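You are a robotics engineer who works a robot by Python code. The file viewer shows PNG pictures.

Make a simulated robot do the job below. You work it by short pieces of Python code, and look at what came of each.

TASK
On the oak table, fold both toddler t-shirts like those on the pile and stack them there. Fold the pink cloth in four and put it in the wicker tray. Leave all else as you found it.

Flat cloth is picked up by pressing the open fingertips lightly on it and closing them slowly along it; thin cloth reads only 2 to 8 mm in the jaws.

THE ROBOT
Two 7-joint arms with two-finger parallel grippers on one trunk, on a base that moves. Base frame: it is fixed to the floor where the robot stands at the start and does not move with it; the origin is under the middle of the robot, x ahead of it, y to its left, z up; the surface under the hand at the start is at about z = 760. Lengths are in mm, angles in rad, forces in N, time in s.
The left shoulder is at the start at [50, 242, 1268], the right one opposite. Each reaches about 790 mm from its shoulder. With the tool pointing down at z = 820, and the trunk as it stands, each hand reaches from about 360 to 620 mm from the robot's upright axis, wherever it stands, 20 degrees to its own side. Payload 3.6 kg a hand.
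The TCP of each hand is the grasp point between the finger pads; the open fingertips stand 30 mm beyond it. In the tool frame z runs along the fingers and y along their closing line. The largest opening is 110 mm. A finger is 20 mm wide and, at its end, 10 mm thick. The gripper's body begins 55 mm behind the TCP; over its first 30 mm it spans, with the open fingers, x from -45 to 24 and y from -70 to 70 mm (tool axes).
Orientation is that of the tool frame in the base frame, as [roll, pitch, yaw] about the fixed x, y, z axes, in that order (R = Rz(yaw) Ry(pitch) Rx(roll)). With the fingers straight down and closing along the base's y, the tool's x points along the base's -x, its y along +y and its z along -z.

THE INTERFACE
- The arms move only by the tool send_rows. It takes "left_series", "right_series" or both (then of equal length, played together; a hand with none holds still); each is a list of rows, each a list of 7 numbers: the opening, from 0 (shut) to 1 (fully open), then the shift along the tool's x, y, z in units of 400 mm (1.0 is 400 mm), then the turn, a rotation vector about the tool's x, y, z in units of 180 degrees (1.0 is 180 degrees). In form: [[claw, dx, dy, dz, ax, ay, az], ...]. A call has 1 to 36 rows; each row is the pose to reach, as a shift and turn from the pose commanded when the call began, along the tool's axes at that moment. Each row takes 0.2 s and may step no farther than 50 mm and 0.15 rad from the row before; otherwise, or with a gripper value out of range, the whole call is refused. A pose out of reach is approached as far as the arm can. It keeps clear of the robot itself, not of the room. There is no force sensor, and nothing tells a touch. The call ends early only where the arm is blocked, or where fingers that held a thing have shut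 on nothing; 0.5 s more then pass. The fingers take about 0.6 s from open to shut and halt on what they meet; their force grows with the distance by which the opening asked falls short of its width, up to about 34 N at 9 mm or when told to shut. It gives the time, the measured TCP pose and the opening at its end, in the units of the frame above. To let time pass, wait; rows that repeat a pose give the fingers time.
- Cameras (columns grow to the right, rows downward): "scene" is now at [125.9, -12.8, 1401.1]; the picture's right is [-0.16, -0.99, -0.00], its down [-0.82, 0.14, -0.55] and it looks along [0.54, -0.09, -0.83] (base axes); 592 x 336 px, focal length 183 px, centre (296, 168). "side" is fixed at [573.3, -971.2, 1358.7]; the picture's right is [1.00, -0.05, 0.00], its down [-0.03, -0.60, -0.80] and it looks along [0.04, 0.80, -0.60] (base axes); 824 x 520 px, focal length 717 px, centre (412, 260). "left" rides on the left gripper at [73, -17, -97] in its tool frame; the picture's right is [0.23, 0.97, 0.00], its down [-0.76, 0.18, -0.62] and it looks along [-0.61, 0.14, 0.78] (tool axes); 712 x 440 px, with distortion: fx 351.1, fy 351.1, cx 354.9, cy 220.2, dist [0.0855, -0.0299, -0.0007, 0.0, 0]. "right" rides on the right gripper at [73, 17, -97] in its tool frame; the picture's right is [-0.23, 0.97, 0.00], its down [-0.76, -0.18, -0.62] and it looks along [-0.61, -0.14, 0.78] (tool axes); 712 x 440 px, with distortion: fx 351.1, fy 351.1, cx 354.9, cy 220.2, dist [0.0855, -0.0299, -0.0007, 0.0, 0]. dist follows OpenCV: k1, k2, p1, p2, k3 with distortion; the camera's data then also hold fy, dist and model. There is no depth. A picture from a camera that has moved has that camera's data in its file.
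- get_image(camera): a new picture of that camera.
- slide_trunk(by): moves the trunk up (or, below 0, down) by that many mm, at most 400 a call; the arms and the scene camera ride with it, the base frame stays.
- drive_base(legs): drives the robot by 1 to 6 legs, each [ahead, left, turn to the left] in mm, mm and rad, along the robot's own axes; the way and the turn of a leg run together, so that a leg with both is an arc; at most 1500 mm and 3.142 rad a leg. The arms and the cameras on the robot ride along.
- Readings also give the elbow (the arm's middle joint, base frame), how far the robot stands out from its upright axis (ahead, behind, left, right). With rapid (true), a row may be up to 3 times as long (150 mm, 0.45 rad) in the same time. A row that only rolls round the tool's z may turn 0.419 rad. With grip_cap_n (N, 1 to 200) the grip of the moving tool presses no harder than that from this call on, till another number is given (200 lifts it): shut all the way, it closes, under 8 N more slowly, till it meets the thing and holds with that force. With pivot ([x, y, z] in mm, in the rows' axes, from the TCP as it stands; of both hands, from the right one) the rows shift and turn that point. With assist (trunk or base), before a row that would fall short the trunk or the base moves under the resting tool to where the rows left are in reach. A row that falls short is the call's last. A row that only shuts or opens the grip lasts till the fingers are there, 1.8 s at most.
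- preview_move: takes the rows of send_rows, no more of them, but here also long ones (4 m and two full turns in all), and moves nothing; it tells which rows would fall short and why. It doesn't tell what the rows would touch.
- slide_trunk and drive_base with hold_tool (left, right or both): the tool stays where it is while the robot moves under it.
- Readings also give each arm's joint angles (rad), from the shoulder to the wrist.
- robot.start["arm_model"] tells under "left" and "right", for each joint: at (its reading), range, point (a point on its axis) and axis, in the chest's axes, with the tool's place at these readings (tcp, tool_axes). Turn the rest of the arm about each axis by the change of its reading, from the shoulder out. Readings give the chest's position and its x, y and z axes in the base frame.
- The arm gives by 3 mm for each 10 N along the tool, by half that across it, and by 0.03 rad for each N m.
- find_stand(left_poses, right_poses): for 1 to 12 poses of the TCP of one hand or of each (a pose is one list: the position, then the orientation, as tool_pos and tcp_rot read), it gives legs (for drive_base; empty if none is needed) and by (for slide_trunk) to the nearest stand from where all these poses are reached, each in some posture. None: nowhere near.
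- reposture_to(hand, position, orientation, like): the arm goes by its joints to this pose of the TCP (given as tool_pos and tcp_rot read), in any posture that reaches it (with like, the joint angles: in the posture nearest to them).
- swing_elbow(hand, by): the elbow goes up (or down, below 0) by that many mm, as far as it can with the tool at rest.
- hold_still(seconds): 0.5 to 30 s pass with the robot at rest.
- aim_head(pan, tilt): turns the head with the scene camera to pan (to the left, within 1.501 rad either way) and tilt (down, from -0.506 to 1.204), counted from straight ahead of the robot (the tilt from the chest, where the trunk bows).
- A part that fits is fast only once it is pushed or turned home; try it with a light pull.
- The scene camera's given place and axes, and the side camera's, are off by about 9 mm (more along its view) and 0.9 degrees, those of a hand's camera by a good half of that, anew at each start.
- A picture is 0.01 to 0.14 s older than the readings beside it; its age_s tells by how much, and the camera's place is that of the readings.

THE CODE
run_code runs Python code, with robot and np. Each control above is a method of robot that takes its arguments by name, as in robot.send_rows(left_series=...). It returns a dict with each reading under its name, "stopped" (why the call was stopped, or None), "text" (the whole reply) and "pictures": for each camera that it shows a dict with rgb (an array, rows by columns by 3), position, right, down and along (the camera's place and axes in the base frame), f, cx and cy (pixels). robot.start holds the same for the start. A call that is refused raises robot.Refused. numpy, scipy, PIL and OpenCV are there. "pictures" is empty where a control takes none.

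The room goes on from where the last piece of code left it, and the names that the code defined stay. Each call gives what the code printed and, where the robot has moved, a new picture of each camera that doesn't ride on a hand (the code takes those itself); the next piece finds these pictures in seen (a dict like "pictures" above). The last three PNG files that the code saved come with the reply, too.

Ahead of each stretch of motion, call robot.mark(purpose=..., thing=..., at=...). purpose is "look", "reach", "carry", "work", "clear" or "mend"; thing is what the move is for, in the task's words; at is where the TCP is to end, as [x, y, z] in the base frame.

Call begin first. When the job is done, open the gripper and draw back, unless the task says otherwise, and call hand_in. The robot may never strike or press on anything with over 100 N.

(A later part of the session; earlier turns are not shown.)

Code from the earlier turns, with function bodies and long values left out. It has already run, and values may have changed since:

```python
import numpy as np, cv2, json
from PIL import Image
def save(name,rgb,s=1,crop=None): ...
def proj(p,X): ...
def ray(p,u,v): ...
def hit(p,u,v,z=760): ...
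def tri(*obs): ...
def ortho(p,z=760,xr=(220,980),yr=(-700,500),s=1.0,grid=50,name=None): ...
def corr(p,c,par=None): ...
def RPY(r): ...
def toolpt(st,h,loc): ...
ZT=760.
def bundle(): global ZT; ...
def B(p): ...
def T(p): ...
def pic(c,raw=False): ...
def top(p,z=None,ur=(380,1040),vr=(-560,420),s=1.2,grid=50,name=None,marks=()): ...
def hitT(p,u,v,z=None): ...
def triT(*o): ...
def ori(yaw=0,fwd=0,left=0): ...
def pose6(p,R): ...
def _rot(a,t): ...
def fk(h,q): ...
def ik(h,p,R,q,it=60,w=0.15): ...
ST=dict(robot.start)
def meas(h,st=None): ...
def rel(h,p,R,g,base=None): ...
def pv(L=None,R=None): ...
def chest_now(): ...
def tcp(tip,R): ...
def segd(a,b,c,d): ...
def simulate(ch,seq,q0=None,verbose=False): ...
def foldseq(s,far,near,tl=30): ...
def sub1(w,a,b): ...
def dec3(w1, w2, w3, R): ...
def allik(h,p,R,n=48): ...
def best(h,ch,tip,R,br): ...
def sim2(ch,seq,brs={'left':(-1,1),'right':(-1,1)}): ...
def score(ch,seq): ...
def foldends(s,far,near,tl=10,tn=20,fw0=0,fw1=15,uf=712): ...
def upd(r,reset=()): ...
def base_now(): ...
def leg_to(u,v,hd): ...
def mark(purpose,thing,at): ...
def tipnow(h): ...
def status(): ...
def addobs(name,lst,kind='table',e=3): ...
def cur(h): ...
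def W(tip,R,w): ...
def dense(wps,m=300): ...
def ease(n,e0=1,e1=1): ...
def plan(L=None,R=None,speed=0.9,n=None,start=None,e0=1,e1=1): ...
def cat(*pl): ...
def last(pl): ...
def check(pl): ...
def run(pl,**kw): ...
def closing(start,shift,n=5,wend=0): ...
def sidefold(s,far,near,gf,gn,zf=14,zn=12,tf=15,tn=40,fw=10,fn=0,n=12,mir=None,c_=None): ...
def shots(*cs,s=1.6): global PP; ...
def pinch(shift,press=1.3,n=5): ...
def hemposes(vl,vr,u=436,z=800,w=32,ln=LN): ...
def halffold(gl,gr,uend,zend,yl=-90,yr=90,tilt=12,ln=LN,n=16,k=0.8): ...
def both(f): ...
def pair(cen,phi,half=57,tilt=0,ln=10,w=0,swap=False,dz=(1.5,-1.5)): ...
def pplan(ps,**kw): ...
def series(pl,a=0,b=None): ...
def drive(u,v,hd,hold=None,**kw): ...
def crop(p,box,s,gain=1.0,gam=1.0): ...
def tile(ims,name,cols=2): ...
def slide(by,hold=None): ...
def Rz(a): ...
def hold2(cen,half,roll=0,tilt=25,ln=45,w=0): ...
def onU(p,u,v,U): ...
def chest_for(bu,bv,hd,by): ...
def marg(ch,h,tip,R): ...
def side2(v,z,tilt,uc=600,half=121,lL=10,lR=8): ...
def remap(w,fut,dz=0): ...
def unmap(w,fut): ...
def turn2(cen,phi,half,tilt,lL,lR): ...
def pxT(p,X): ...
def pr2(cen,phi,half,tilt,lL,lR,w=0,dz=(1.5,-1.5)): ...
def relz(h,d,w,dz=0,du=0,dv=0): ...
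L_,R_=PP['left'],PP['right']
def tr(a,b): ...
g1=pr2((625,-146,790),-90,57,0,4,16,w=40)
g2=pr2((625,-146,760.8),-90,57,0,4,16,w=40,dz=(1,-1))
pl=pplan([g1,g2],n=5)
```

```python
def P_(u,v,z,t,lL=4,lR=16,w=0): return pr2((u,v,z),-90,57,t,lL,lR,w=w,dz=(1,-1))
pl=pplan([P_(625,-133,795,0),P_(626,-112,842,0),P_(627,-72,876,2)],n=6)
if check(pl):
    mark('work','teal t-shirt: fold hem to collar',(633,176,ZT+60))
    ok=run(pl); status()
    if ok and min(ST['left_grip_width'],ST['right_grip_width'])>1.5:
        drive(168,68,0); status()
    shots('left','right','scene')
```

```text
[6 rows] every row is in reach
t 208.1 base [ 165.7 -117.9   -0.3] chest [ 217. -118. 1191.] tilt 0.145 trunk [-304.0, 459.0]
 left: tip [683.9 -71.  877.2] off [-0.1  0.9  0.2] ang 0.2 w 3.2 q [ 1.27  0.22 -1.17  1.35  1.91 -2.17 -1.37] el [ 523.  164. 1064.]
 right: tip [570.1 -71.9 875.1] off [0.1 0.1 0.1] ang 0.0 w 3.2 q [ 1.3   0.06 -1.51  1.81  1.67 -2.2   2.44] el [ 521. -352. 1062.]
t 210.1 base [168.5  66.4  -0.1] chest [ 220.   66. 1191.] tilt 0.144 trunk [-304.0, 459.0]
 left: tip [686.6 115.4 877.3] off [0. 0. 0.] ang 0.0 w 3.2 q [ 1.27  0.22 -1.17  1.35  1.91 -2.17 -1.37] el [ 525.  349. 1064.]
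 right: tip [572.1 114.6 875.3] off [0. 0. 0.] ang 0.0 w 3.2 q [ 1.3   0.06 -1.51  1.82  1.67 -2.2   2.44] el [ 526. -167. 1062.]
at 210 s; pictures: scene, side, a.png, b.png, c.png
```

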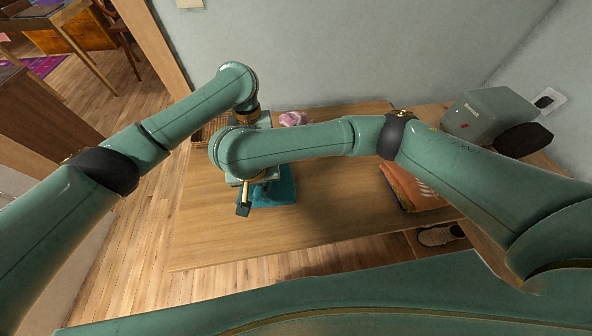

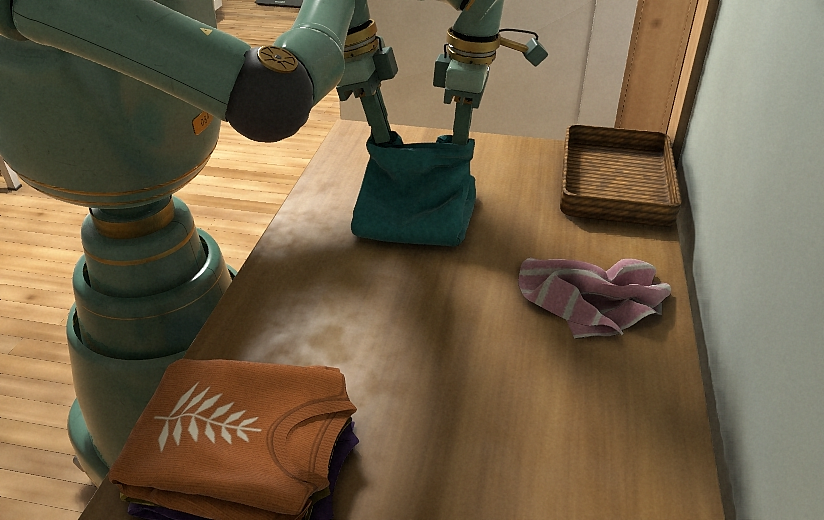

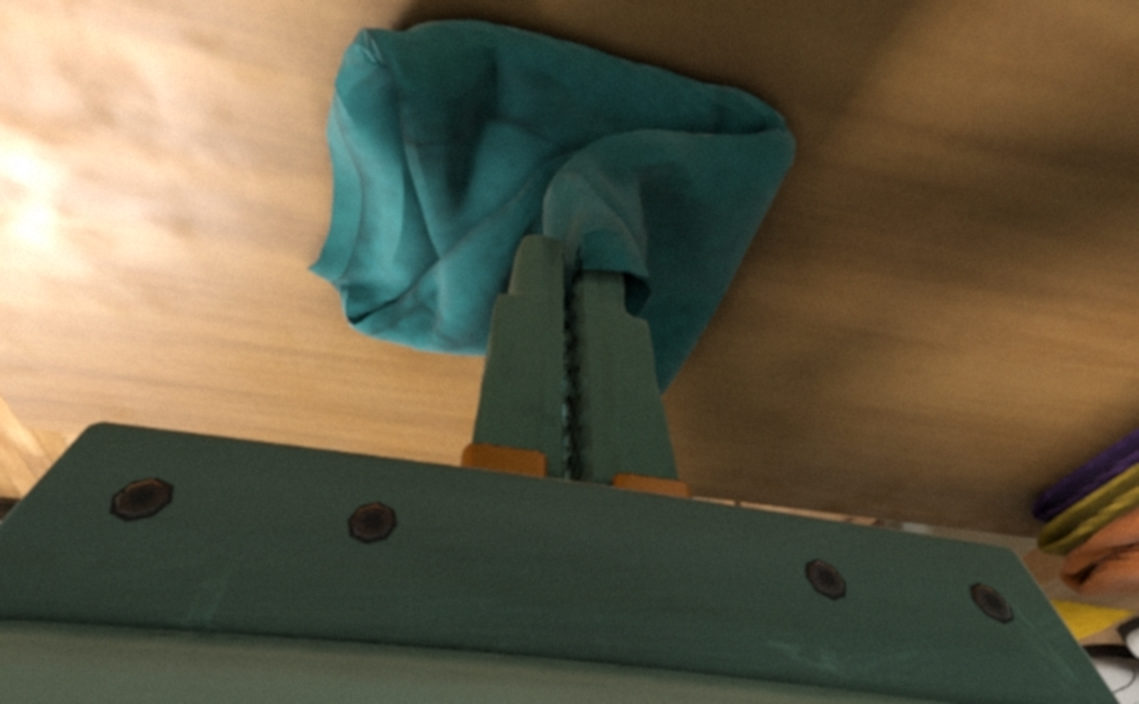

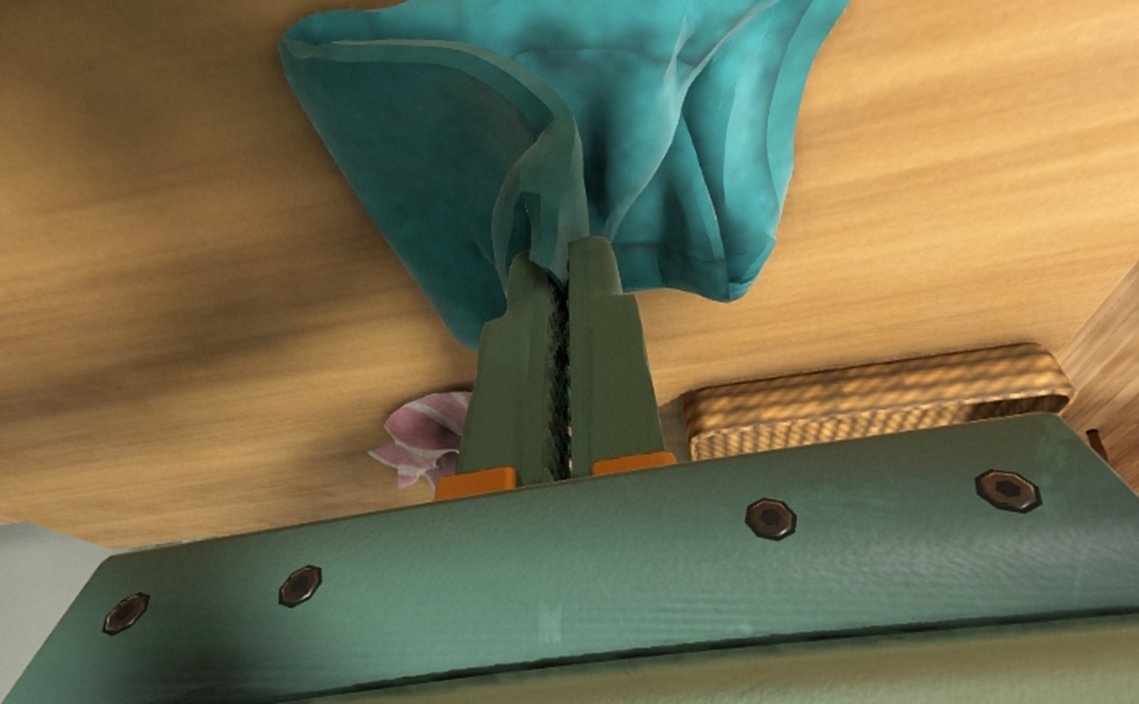

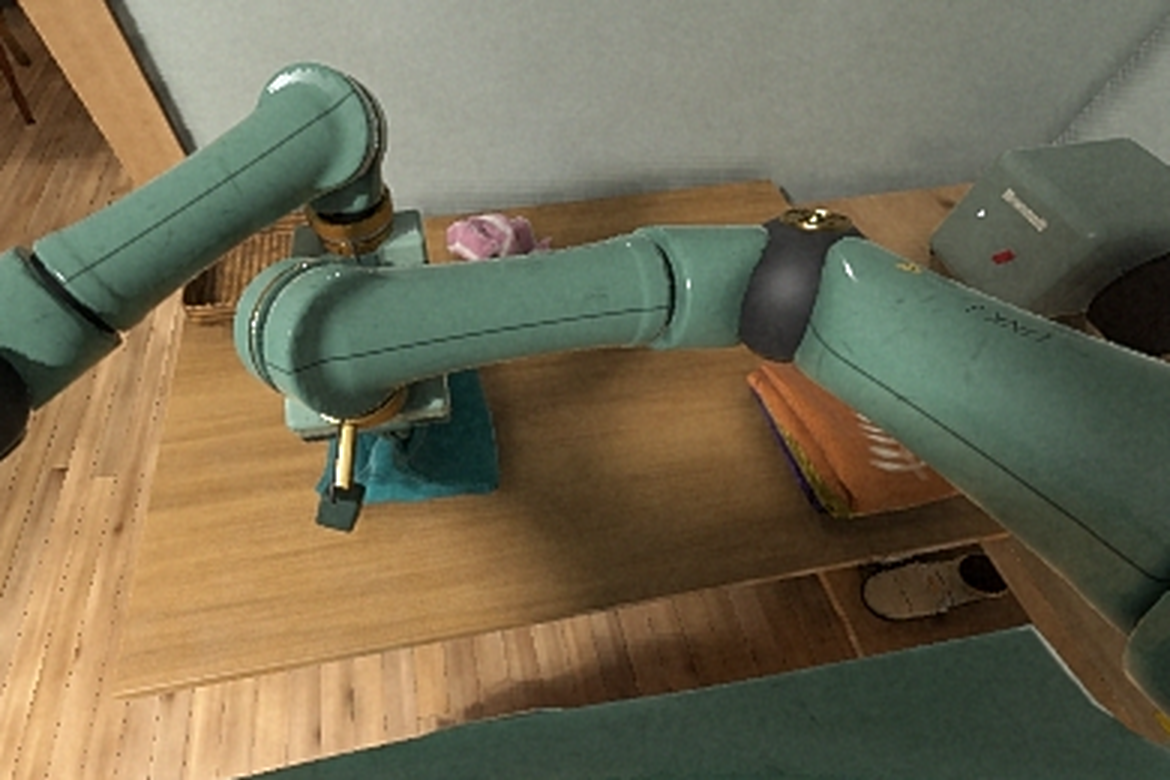

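```python
L_,R_=PP['left'],PP['right']
print('far shoulder',tr((364,29),(730,302)))
print('fold far',tr((790,135),(470,348)))
print('L',[hitT(L_,x/1.6,y/1.6,z).round(0) for x,y,z in((364,29,775),(335,90,765),(328,130,760),(333,200,760),(309,268,760),(352,325,768),(460,20,768),(795,150,766),(665,388,766),(480,355,765))])
print('R',[hitT(R_,x/1.6,y/1.6,z).round(0) for x,y,z in((280,45,766),(455,335,766),(730,302,775),(775,240,765),(795,130,760),(340,10,765))])
```

```text
far shoulder (array([706.2, 178. , 791.9]), array([6.2, 6.2]))
fold far (array([705.9,  31.2, 792.1]), array([2., 2.]))
L [array([701., 188., 775.]), array([674., 202., 765.]), array([655., 207., 760.]), array([622., 207., 760.]), array([581., 220., 760.]), array([555., 198., 768.]), array([710., 157., 768.]), array([693.,  15., 766.]), array([543.,  18., 766.]), array([545., 130., 765.])]
R [array([549.,  17., 766.]), array([725.,  10., 766.]), array([726., 175., 775.]), array([694., 199., 765.]), array([634., 204., 760.]), array([544.,  43., 765.])]
at 210 s; pictures: none, as the robot has not moved
```

```python
def P_(u,v,z,t,lL=4,lR=16,w=0,half=59): return pr2((u,v,z),-90,half,t,lL,lR,w=w,dz=(2,-2))
pl=pplan([P_(630,148,850,6),P_(631,168,818,10),P_(631,177,795,12)],n=6)
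rel_=pplan([P_(631,186,798,12,w=24),P_(631,200,806,10,w=28),P_(631,204,825,6,w=32),P_(631,170,860,0,w=38)],start=last(pl))
if check(cat(pl,rel_)):
    ok=run(pl); status(); shots('left','right')
```

```text
[10 rows] every row is in reach
t 211.9 base [168.5  66.4  -0.2] chest [ 220.   66. 1191.] tilt 0.144 trunk [-304.0, 459.0]
 left: tip [689.9 176.2 797.1] off [-0.3 -0.9  0.1] ang 0.5 w 3.2 q [ 1.02  0.39 -1.    1.36  1.69 -1.89 -1.78] el [ 479.  403. 1009.]
 right: tip [572.2 176.8 793.6] off [ 0.3 -0.2  0.6] ang 0.1 w 3.2 q [ 1.18 -0.27 -1.64  1.27  1.5  -2.12  2.3 ] el [ 490.  -65. 1036.]
at 212 s; pictures: scene, side, a.png, b.png
```

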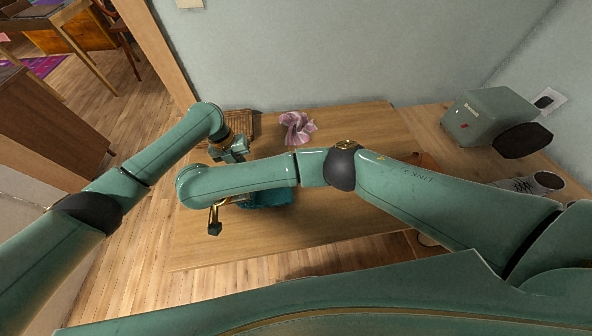

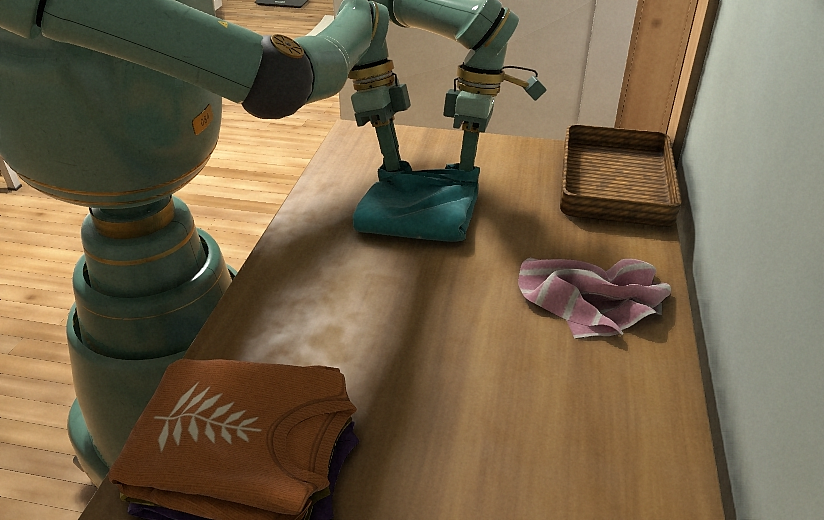

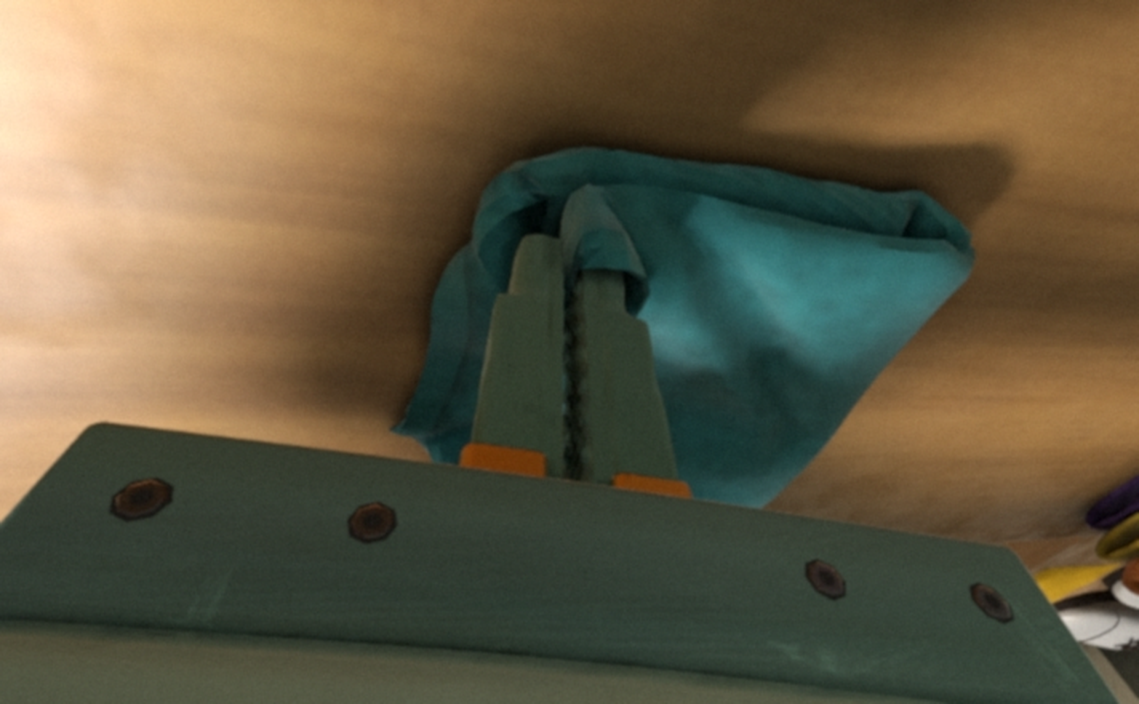

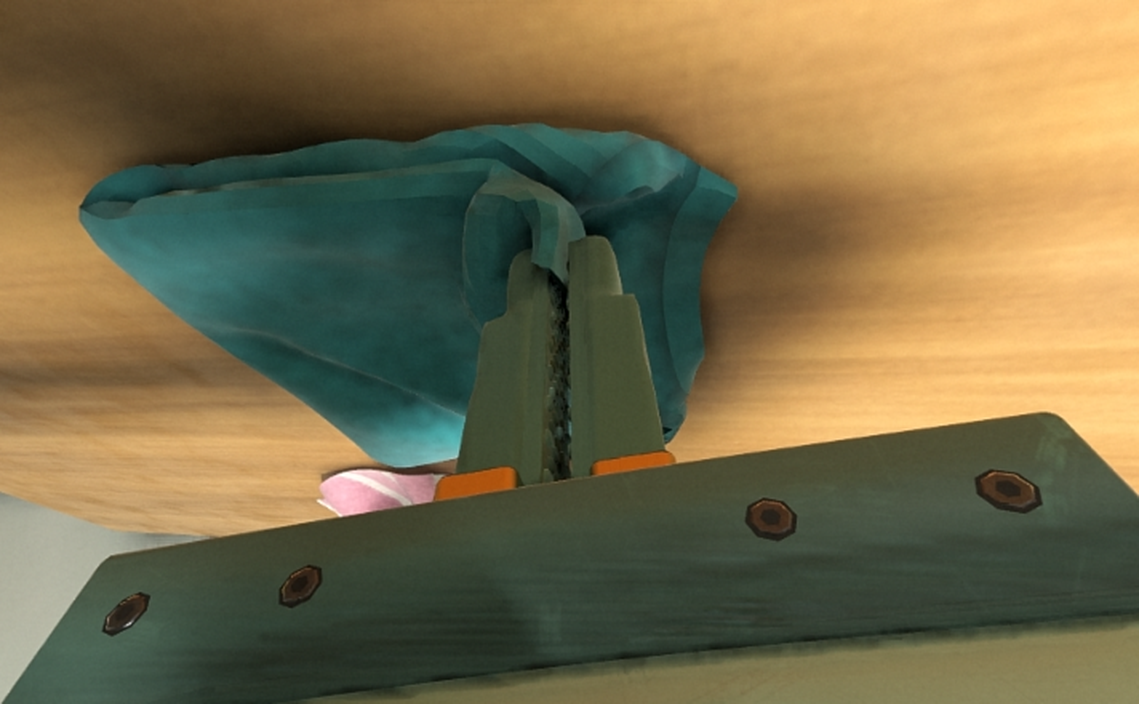

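```python
rel_=pplan([P_(631,187,798,12,w=24),P_(631,200,808,10,w=28),P_(631,203,830,6,w=32),P_(631,160,868,2,w=38),P_(628,70,862,0,w=42,half=57),P_(627,38,835,0,w=44,half=57)])
if check(rel_):
    mark('reach','teal t-shirt fold edge',(627,36,795))
    ok=run(rel_); status(); shots('left','right','top')
```

```text
[8 rows] every row is in reach
t 217.6 base [168.5  66.4  -0.2] chest [ 220.   65. 1191.] tilt 0.144 trunk [-304.0, 459.0]
 left: tip [684.1  37.2 837.2] off [ 0.  -0.9  0.2] ang 0.2 w 44.6 q [ 1.25 -0.04 -1.22  1.05  1.73 -2.05 -1.45] el [ 522.  266. 1057.]
 right: tip [569.9  37.5 832.9] off [-0.1 -0.5 -0.1] ang 0.1 w 43.1 q [ 1.17  0.33 -1.51  2.    1.47 -2.07  2.29] el [ 499. -251. 1031.]
at 218 s; pictures: scene, side, a.png, b.png, c.png
```

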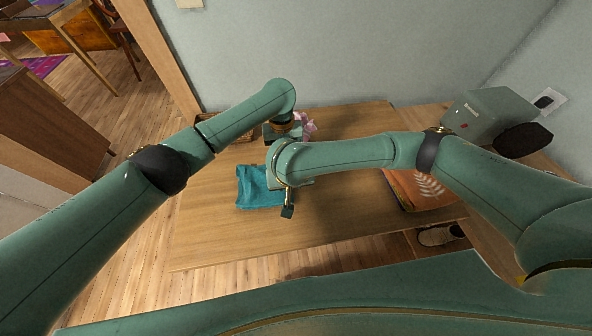

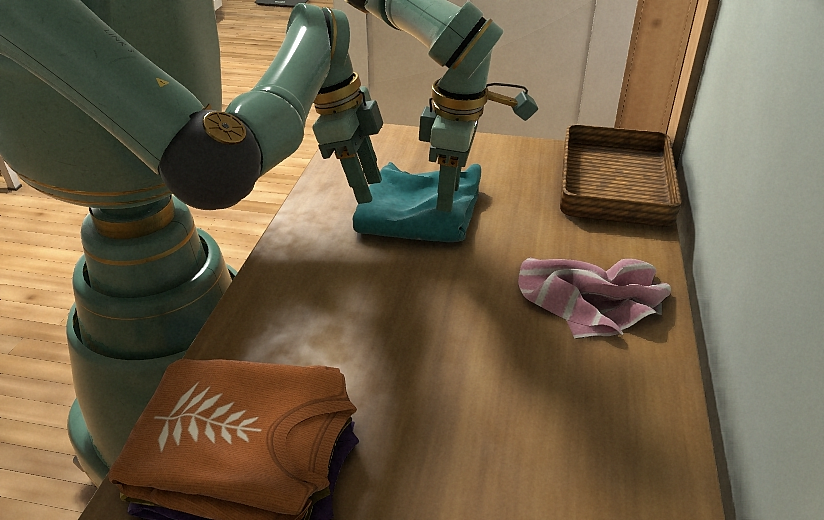

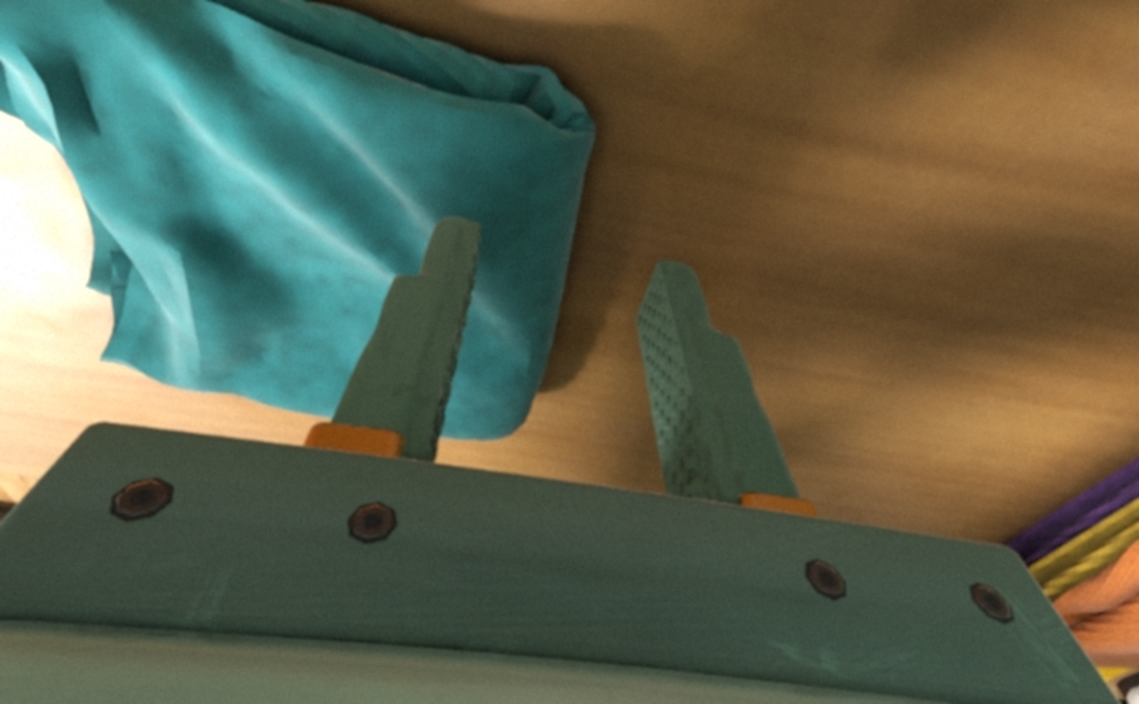

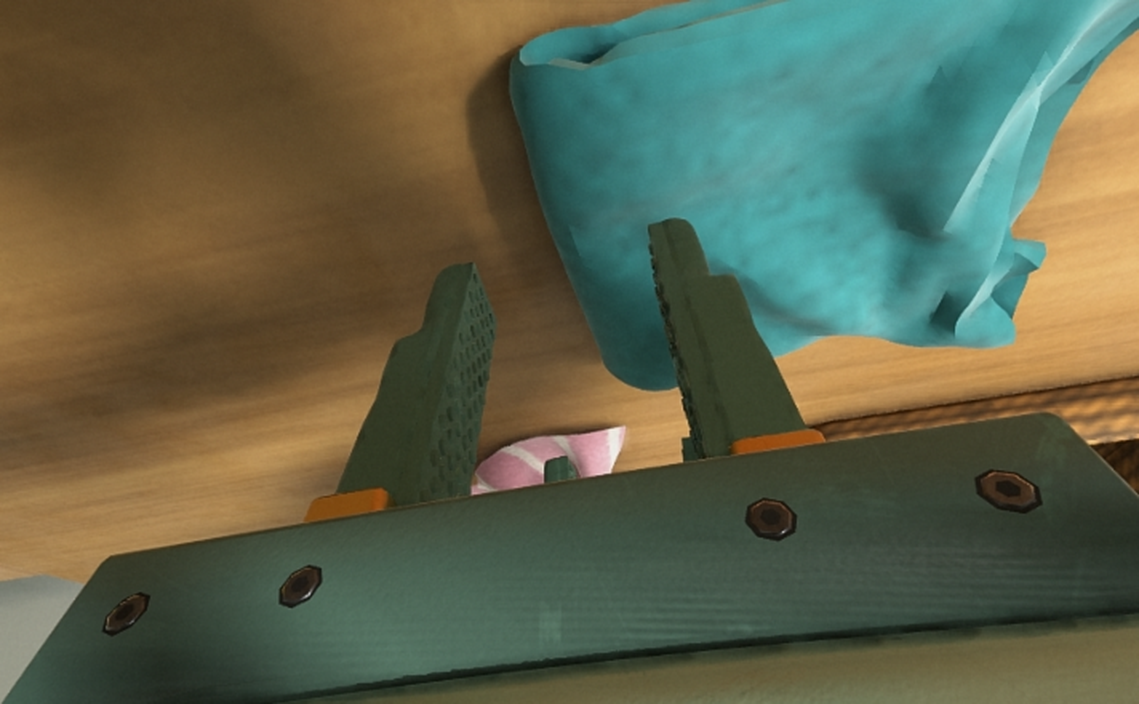

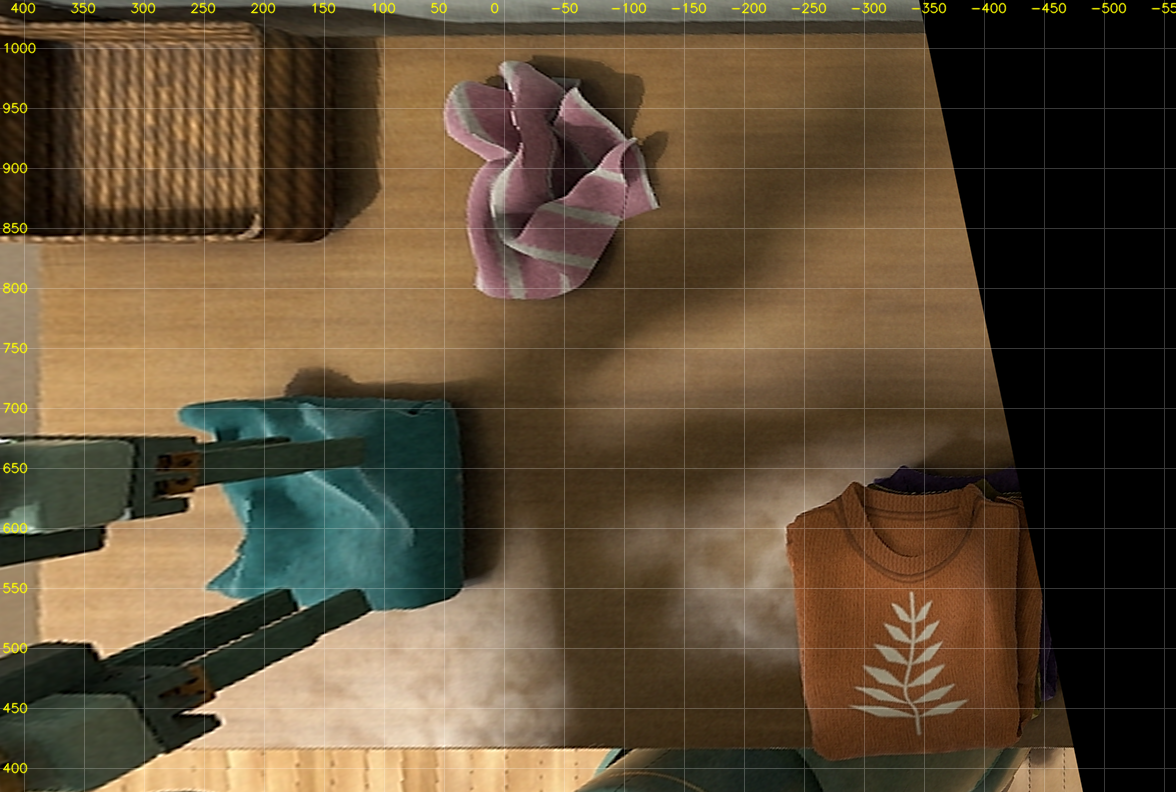

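```python
L_,R_=PP['left'],PP['right']
top(R_,ur=(500,760),vr=(-20,260),s=3.2,grid=20,name='a.png',z=ZT+14)
top(L_,ur=(500,760),vr=(-20,260),s=3.2,grid=20,name='b.png',z=ZT+14)
for z in (765,772,780):
    print(z,'L',[hitT(L_,x/1.6,y/1.6,z).round(0)[:2] for x,y in((595,130),(575,230),(535,395))],'R',[hitT(R_,x/1.6,y/1.6,z).round(0)[:2] for x,y in((510,80),(545,220),(603,360))])
print('far corner',triT((L_,590/1.6,132/1.6),(PP['side'],463,233)))
print('near corner',triT((R_,520/1.6,62/1.6),(PP['side'],354,222)))
Image.fromarray(crop(PP['side'],(100,150,500,520),3.2,gain=1.3)).save('c.png')
```

```text
765 L [array([695.,  31.]), array([656.,  29.]), array([560.,  27.])] R [array([555.,  26.]), array([611.,  23.]), array([713.,  28.])]
772 L [array([698.,  32.]), array([660.,  30.]), array([568.,  28.])] R [array([551.,  28.]), array([605.,  24.]), array([703.,  29.])]
780 L [array([701.,  33.]), array([665.,  31.]), array([576.,  29.])] R [array([547.,  29.]), array([598.,  26.]), array([692.,  31.])]
far corner (array([703.4,  34.2, 782.2]), array([2.7, 2.7]))
near corner (array([545.5,  33.3, 777.6]), array([1.6, 1.6]))
at 218 s; pictures: a.png, b.png, c.png
```

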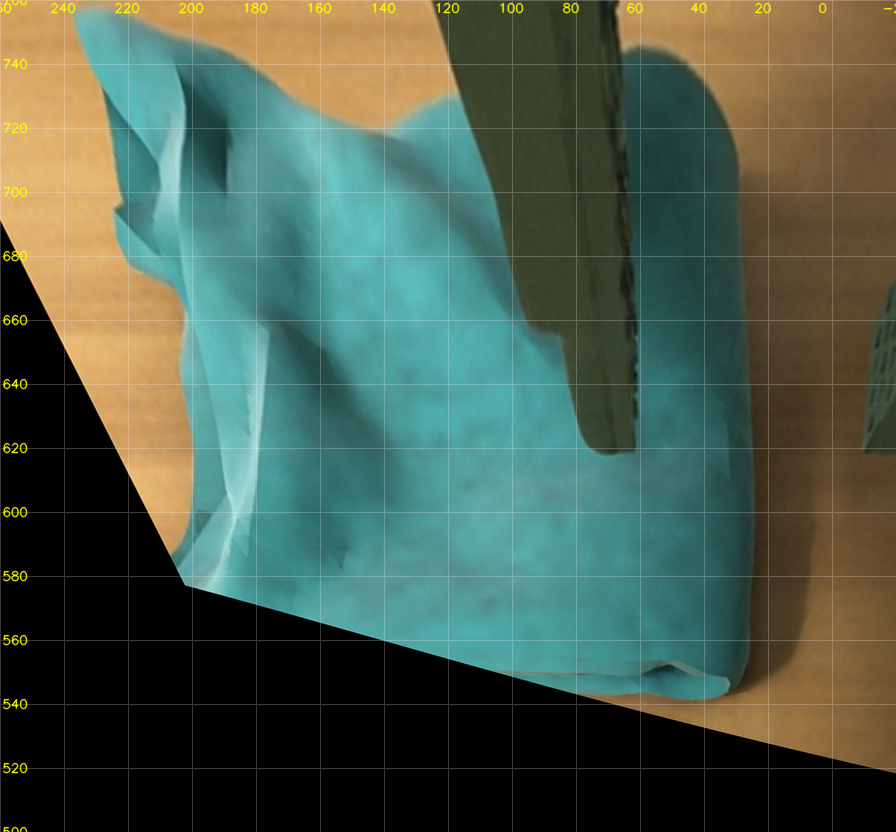

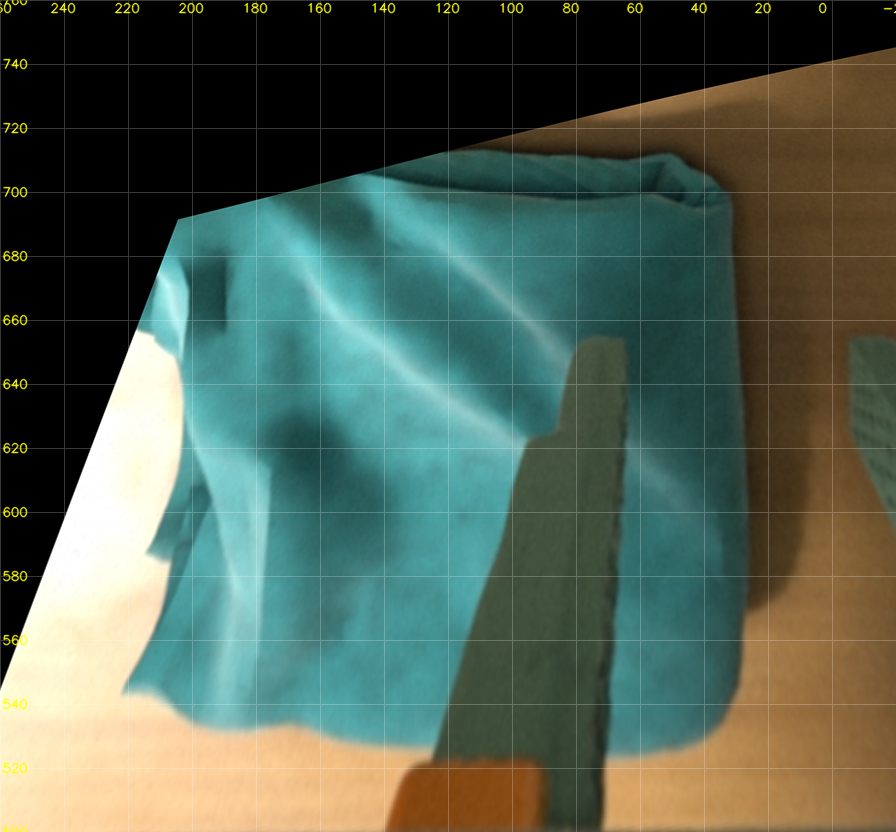

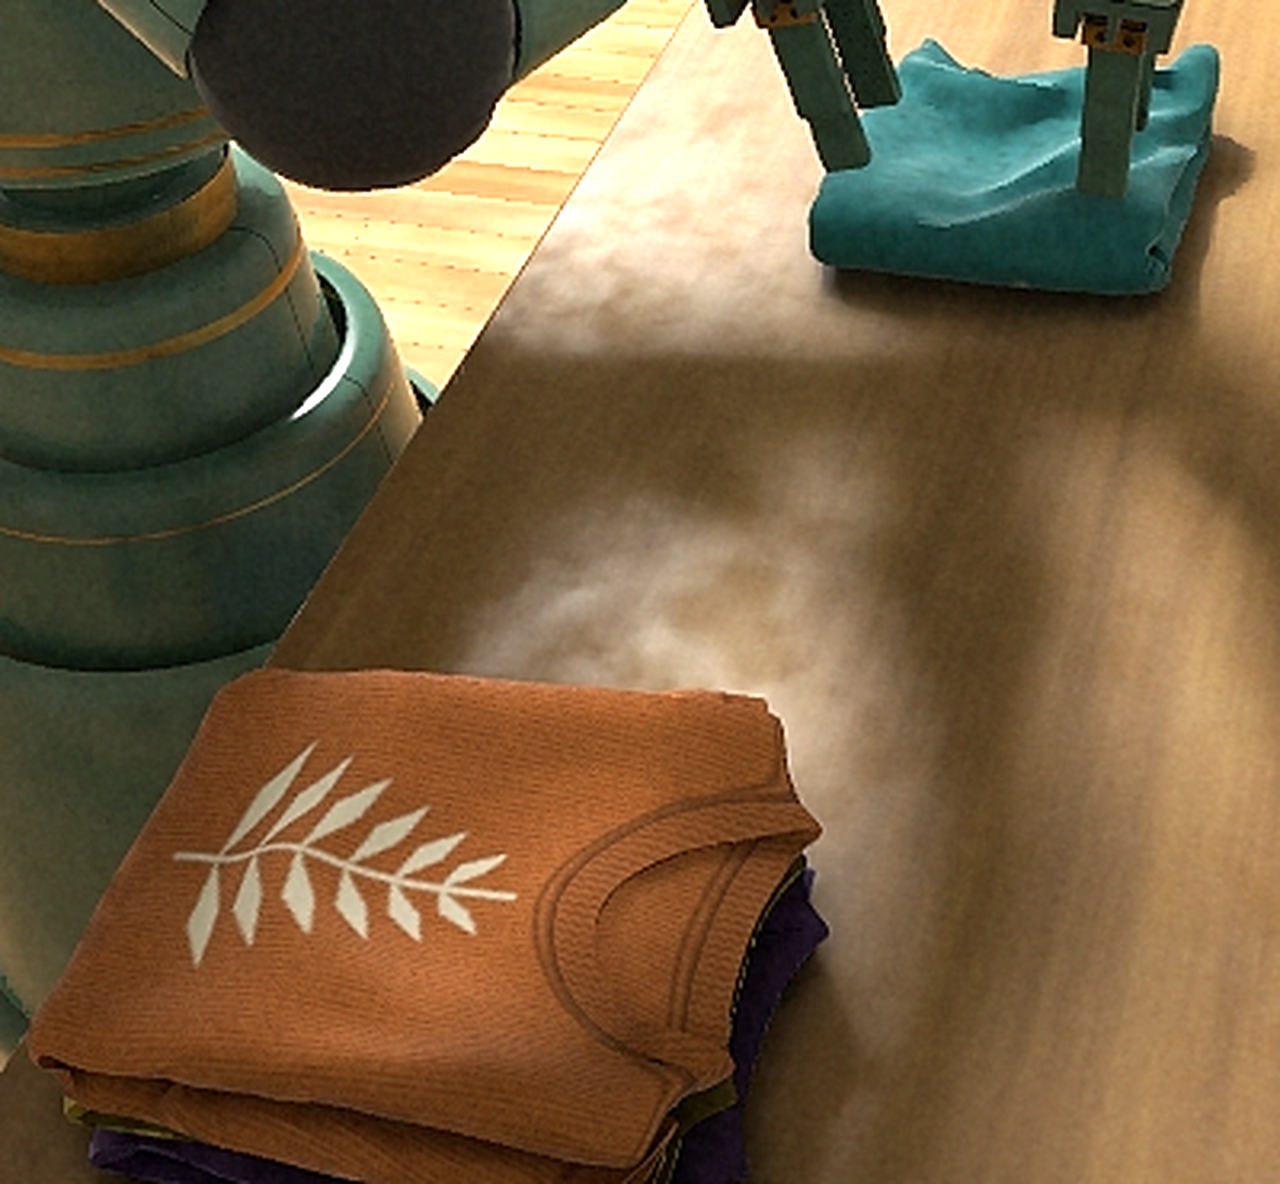

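```python
Image.fromarray(crop(PP['scene'],(370,150,470,225),12,gain=1.5)).save('a.png')
a=top(PP['side'],z=822,ur=(420,690),vr=(-500,-260),s=2.5,grid=20); b=top(PP['scene'],z=822,ur=(420,690),vr=(-500,-260),s=2.5,grid=20)
tile([a,np.clip(b*1.3,0,255).astype(np.uint8)],'b.png')
```

```text
at 218 s; pictures: a.png, b.png
```

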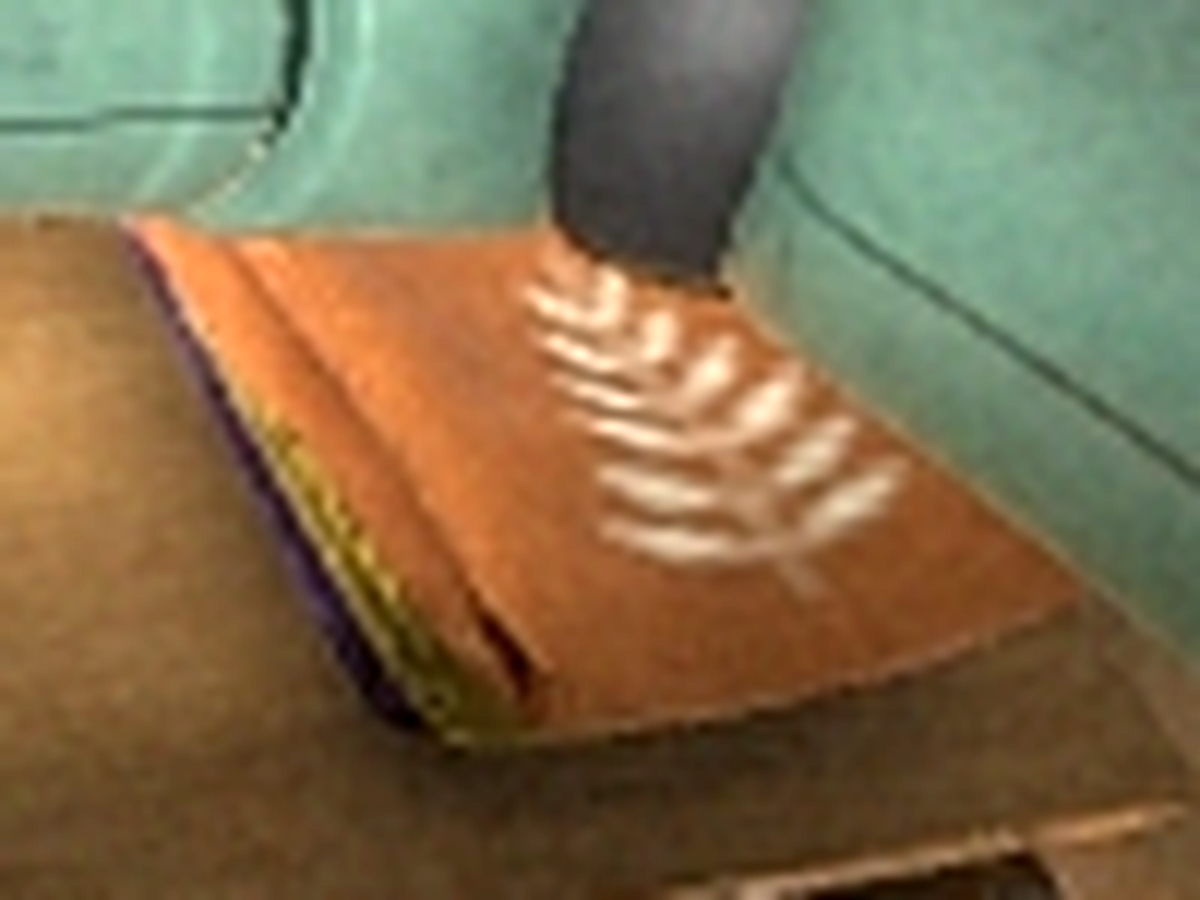

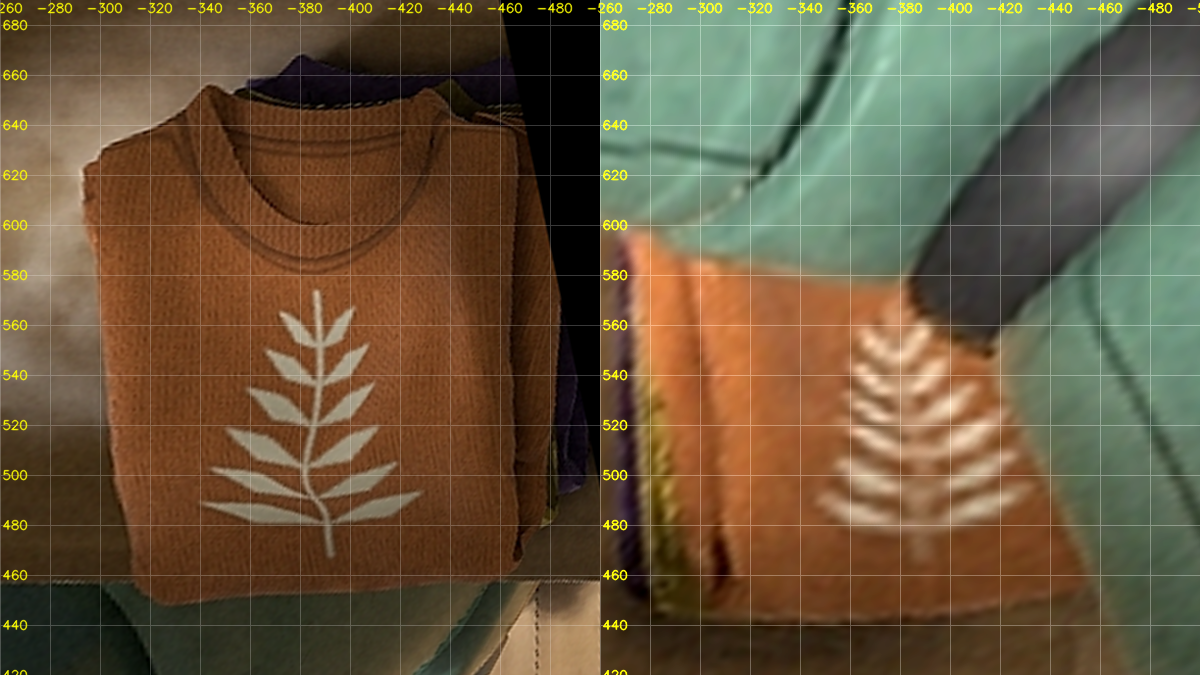

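```python
def G_(z,w=40): 
    d=pr2((625,41,z),-91,57,0,4,16,w=w,dz=(0.7,-0.7)); return d
pl=pplan([G_(795,42),G_(763.5)],n=5)
if check(pl):
    run(pl); status()
    pinch({'left':(0,10,0),'right':(0,10,0)}); status(); shots('left','right')
```

```text
[5 rows] every row is in reach
t 219.0 base [168.5  66.4  -0.2] chest [ 219.   65. 1191.] tilt 0.142 trunk [-304.0, 459.0]
 left: tip [681.9  39.  767.9] off [-0.1 -1.2  3.7] ang 0.5 w 41.8 q [ 1.15 -0.1  -1.24  0.87  1.54 -1.85 -1.67] el [ 505.  248. 1032.]
 right: tip [568.9  42.1 767.8] off [ 0.8 -0.   5. ] ang 0.5 w 39.7 q [ 1.04  0.31 -1.55  1.86  1.23 -1.9   2.17] el [ 477. -245.  997.]
{'left': 7.2, 'right': 6.7}
t 220.9 base [168.5  66.4  -0.2] chest [ 219.   65. 1191.] tilt 0.143 trunk [-304.0, 459.0]
 left: tip [682.2  47.9 769.7] off [ 0.3 -2.   3.1] ang 0.1 w 7.2 q [ 1.14 -0.06 -1.23  0.93  1.55 -1.86 -1.65] el [ 506.  261. 1029.]
 right: tip [568.1  51.1 768.5] off [-0.  -0.8  2. ] ang 0.3 w 6.7 q [ 1.04  0.28 -1.56  1.84  1.24 -1.92  2.2 ] el [ 479. -235.  996.]
at 221 s; pictures: scene, side, a.png, b.png
```

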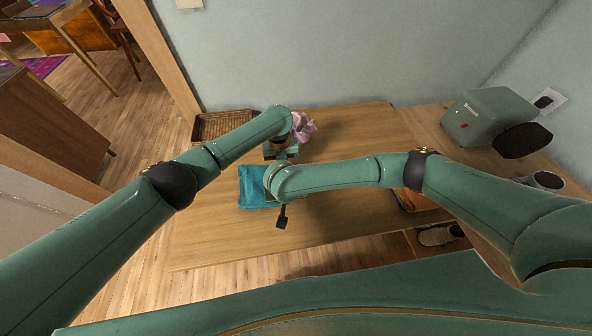

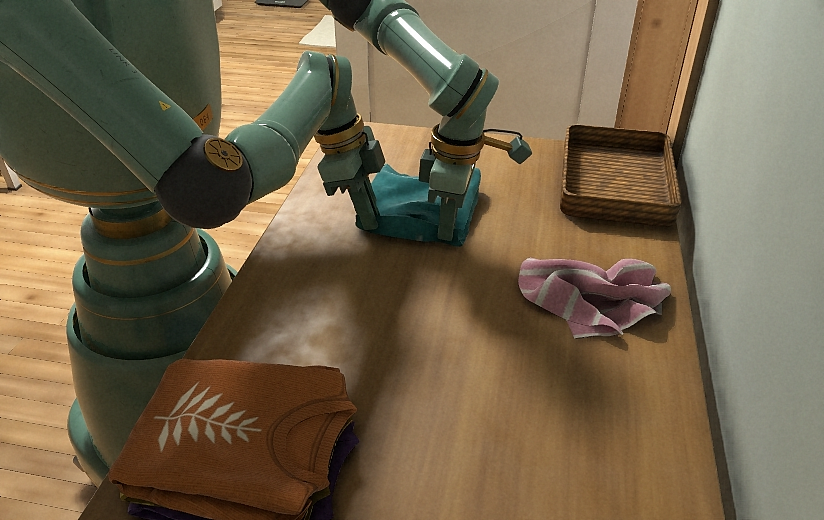

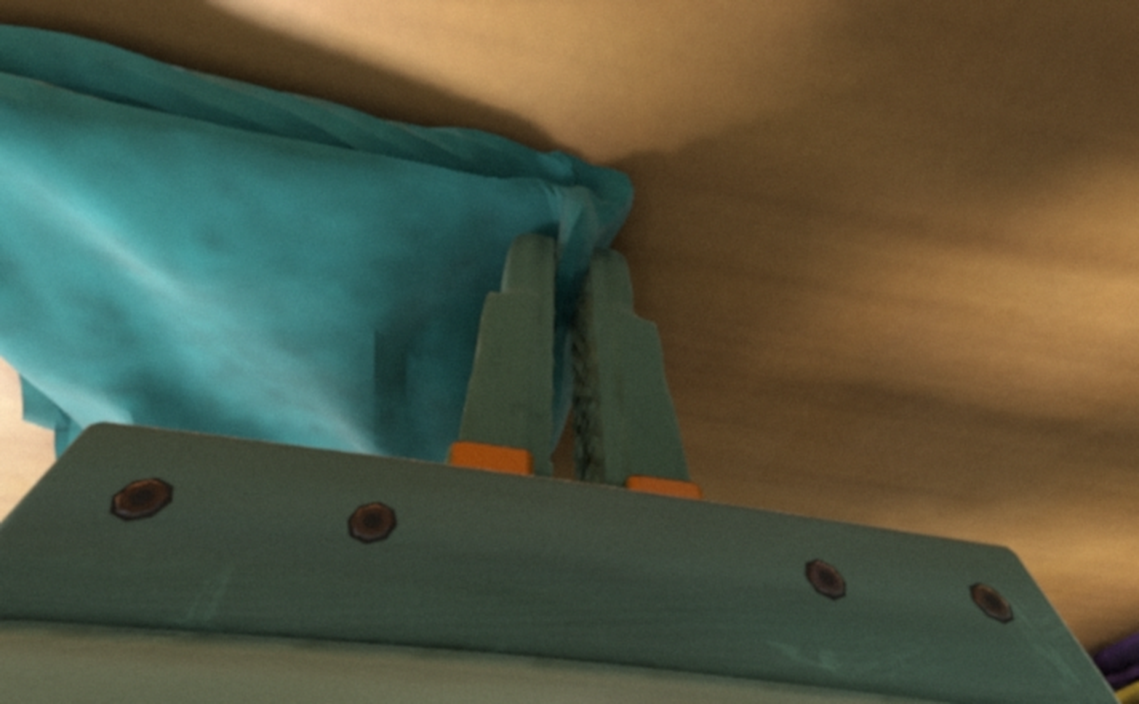

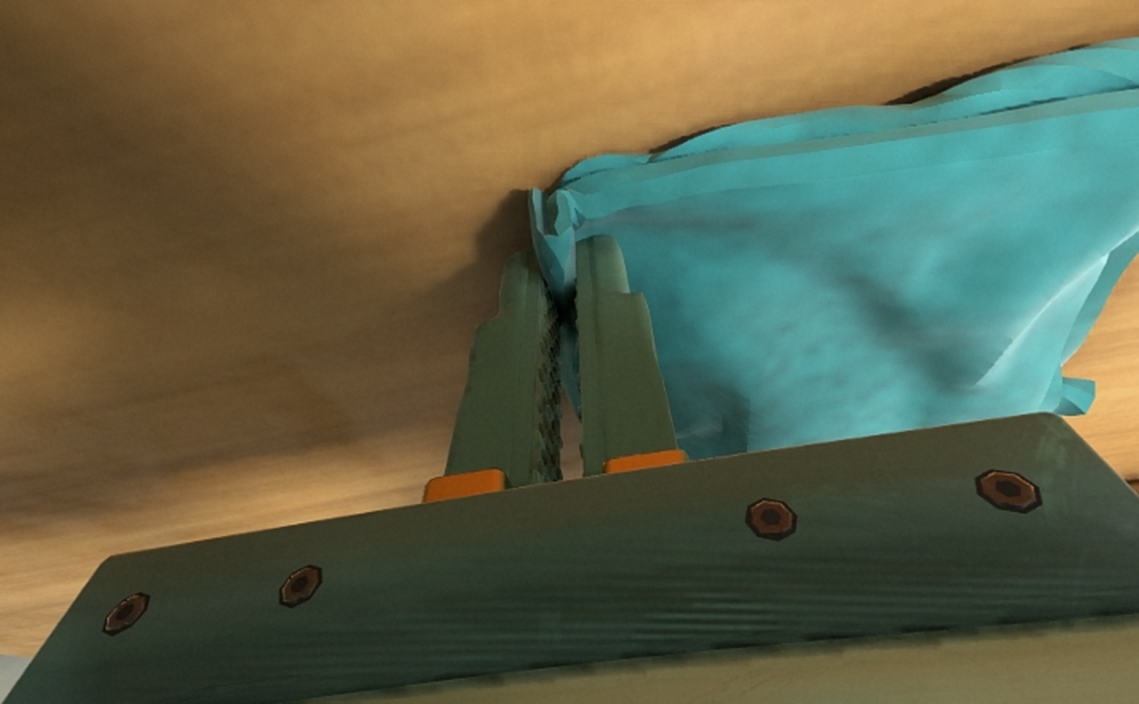

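```python
for by in (-80,-120):
  for bu in (85,110):
    ch=chest_for(bu,-250,0,by)
    out=[]
    for u,z,t in ((690,1040,0),(680,1000,0),(668,968,0),(620,948,3),(560,912,6),(505,870,9),(477,840,10),(440,855,10)):
        d=pr2((u,-384,z),2,57,t,10,10)
        out.append((u,marg(ch,'left',*d['left'][:2]),marg(ch,'right',*d['right'][:2])))
    print(by,bu,out)
def Q_(u,v,z,phi,t=0,lL=10,lR=10,w=0,half=57): return pr2((u,v,z),phi,half,t,lL,lR,w=w,dz=(1,-1))
lift=pplan([Q_(625,56,800,-91,0,4,16),Q_(626,78,870,-90,0,5,15),Q_(630,90,945,-85,0,6,14),Q_(660,60,1005,-55,0,8,12),Q_(720,-20,1030,-18),Q_(748,-68,1035,2)],speed=0.8)
check(lift)
```

```text
-80 85 [(690, -0.2, 1.9), (680, 0.2, 2.1), (668, 0.6, 2.4), (620, 1.4, 2.7), (560, 1.7, 3.3), (505, 1.7, 2.5), (477, 1.7, 1.9), (440, 1.7, 0.6)]
-80 110 [(690, 0.5, 1.8), (680, 0.9, 2.1), (668, 1.1, 2.3), (620, 1.5, 2.7), (560, 1.7, 3.3), (505, 1.7, 1.7), (477, 1.7, 1.2), (440, 1.6, -0.1)]
-120 85 [(690, -0.1, 1.5), (680, 0.4, 1.8), (668, 0.9, 2.0), (620, 1.4, 2.3), (560, 1.7, 2.9), (505, 1.7, 1.8), (477, 1.7, 1.0), (440, 1.6, -0.3)]
-120 110 [(690, 0.7, 1.4), (680, 1.1, 1.7), (668, 1.2, 2.0), (620, 1.6, 2.3), (560, 1.7, 2.9), (505, 1.7, 1.0), (477, 1.7, 0.3), (440, 1.5, -1.1)]
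[19 rows] every row is in reach
at 222 s; pictures: scene, side
```

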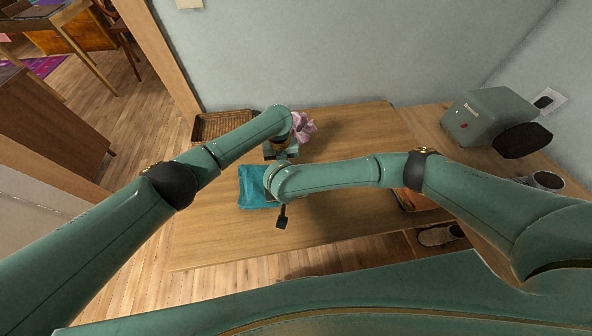

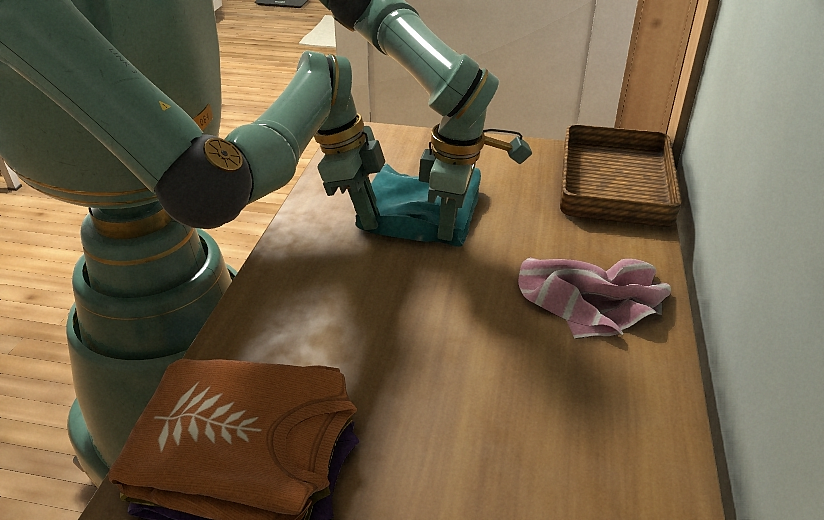

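```python
mark('carry','teal t-shirt to the pile',(477,-384,870))
ok=run(lift); status()
if ok and min(ST['left_grip_width'],ST['right_grip_width'])>2.5:
    drive(100,-250,0); status()
shots('left','right','scene')
```

```text
t 226.0 base [168.4  66.5  -0.2] chest [ 221.   66. 1190.] tilt 0.145 trunk [-304.0, 459.0]
 left: tip [ 745.7  -12.5 1035.9] off [-0.2 -1.5 -0.1] ang 0.3 w 5.9 q [ 1.78 -0.16 -1.39  0.73  2.22 -1.94 -0.01] el [ 543.  229. 1211.]
 right: tip [ 749.9 -126.3 1033.8] off [ 0.1 -1.4 -0.2] ang 0.3 w 6.5 q [ 1.47  0.48 -0.9   1.28  2.3  -2.48  0.06] el [ 522. -299. 1136.]
t 228.7 base [ 101.2 -249.2   -0.2] chest [ 152. -249. 1190.] tilt 0.145 trunk [-303.0, 460.0]
 left: tip [ 677.4 -325.2 1036. ] off [0. 0. 0.] ang 0.0 w 5.9 q [ 1.78 -0.16 -1.39  0.73  2.22 -1.94 -0.01] el [ 474.  -84. 1211.]
 right: tip [ 681.7 -438.9 1033.6] off [0. 0. 0.] ang 0.0 w 6.5 q [ 1.47  0.48 -0.9   1.28  2.29 -2.48  0.06] el [ 454. -613. 1135.]
at 229 s; pictures: scene, side, a.png, b.png, c.png
```

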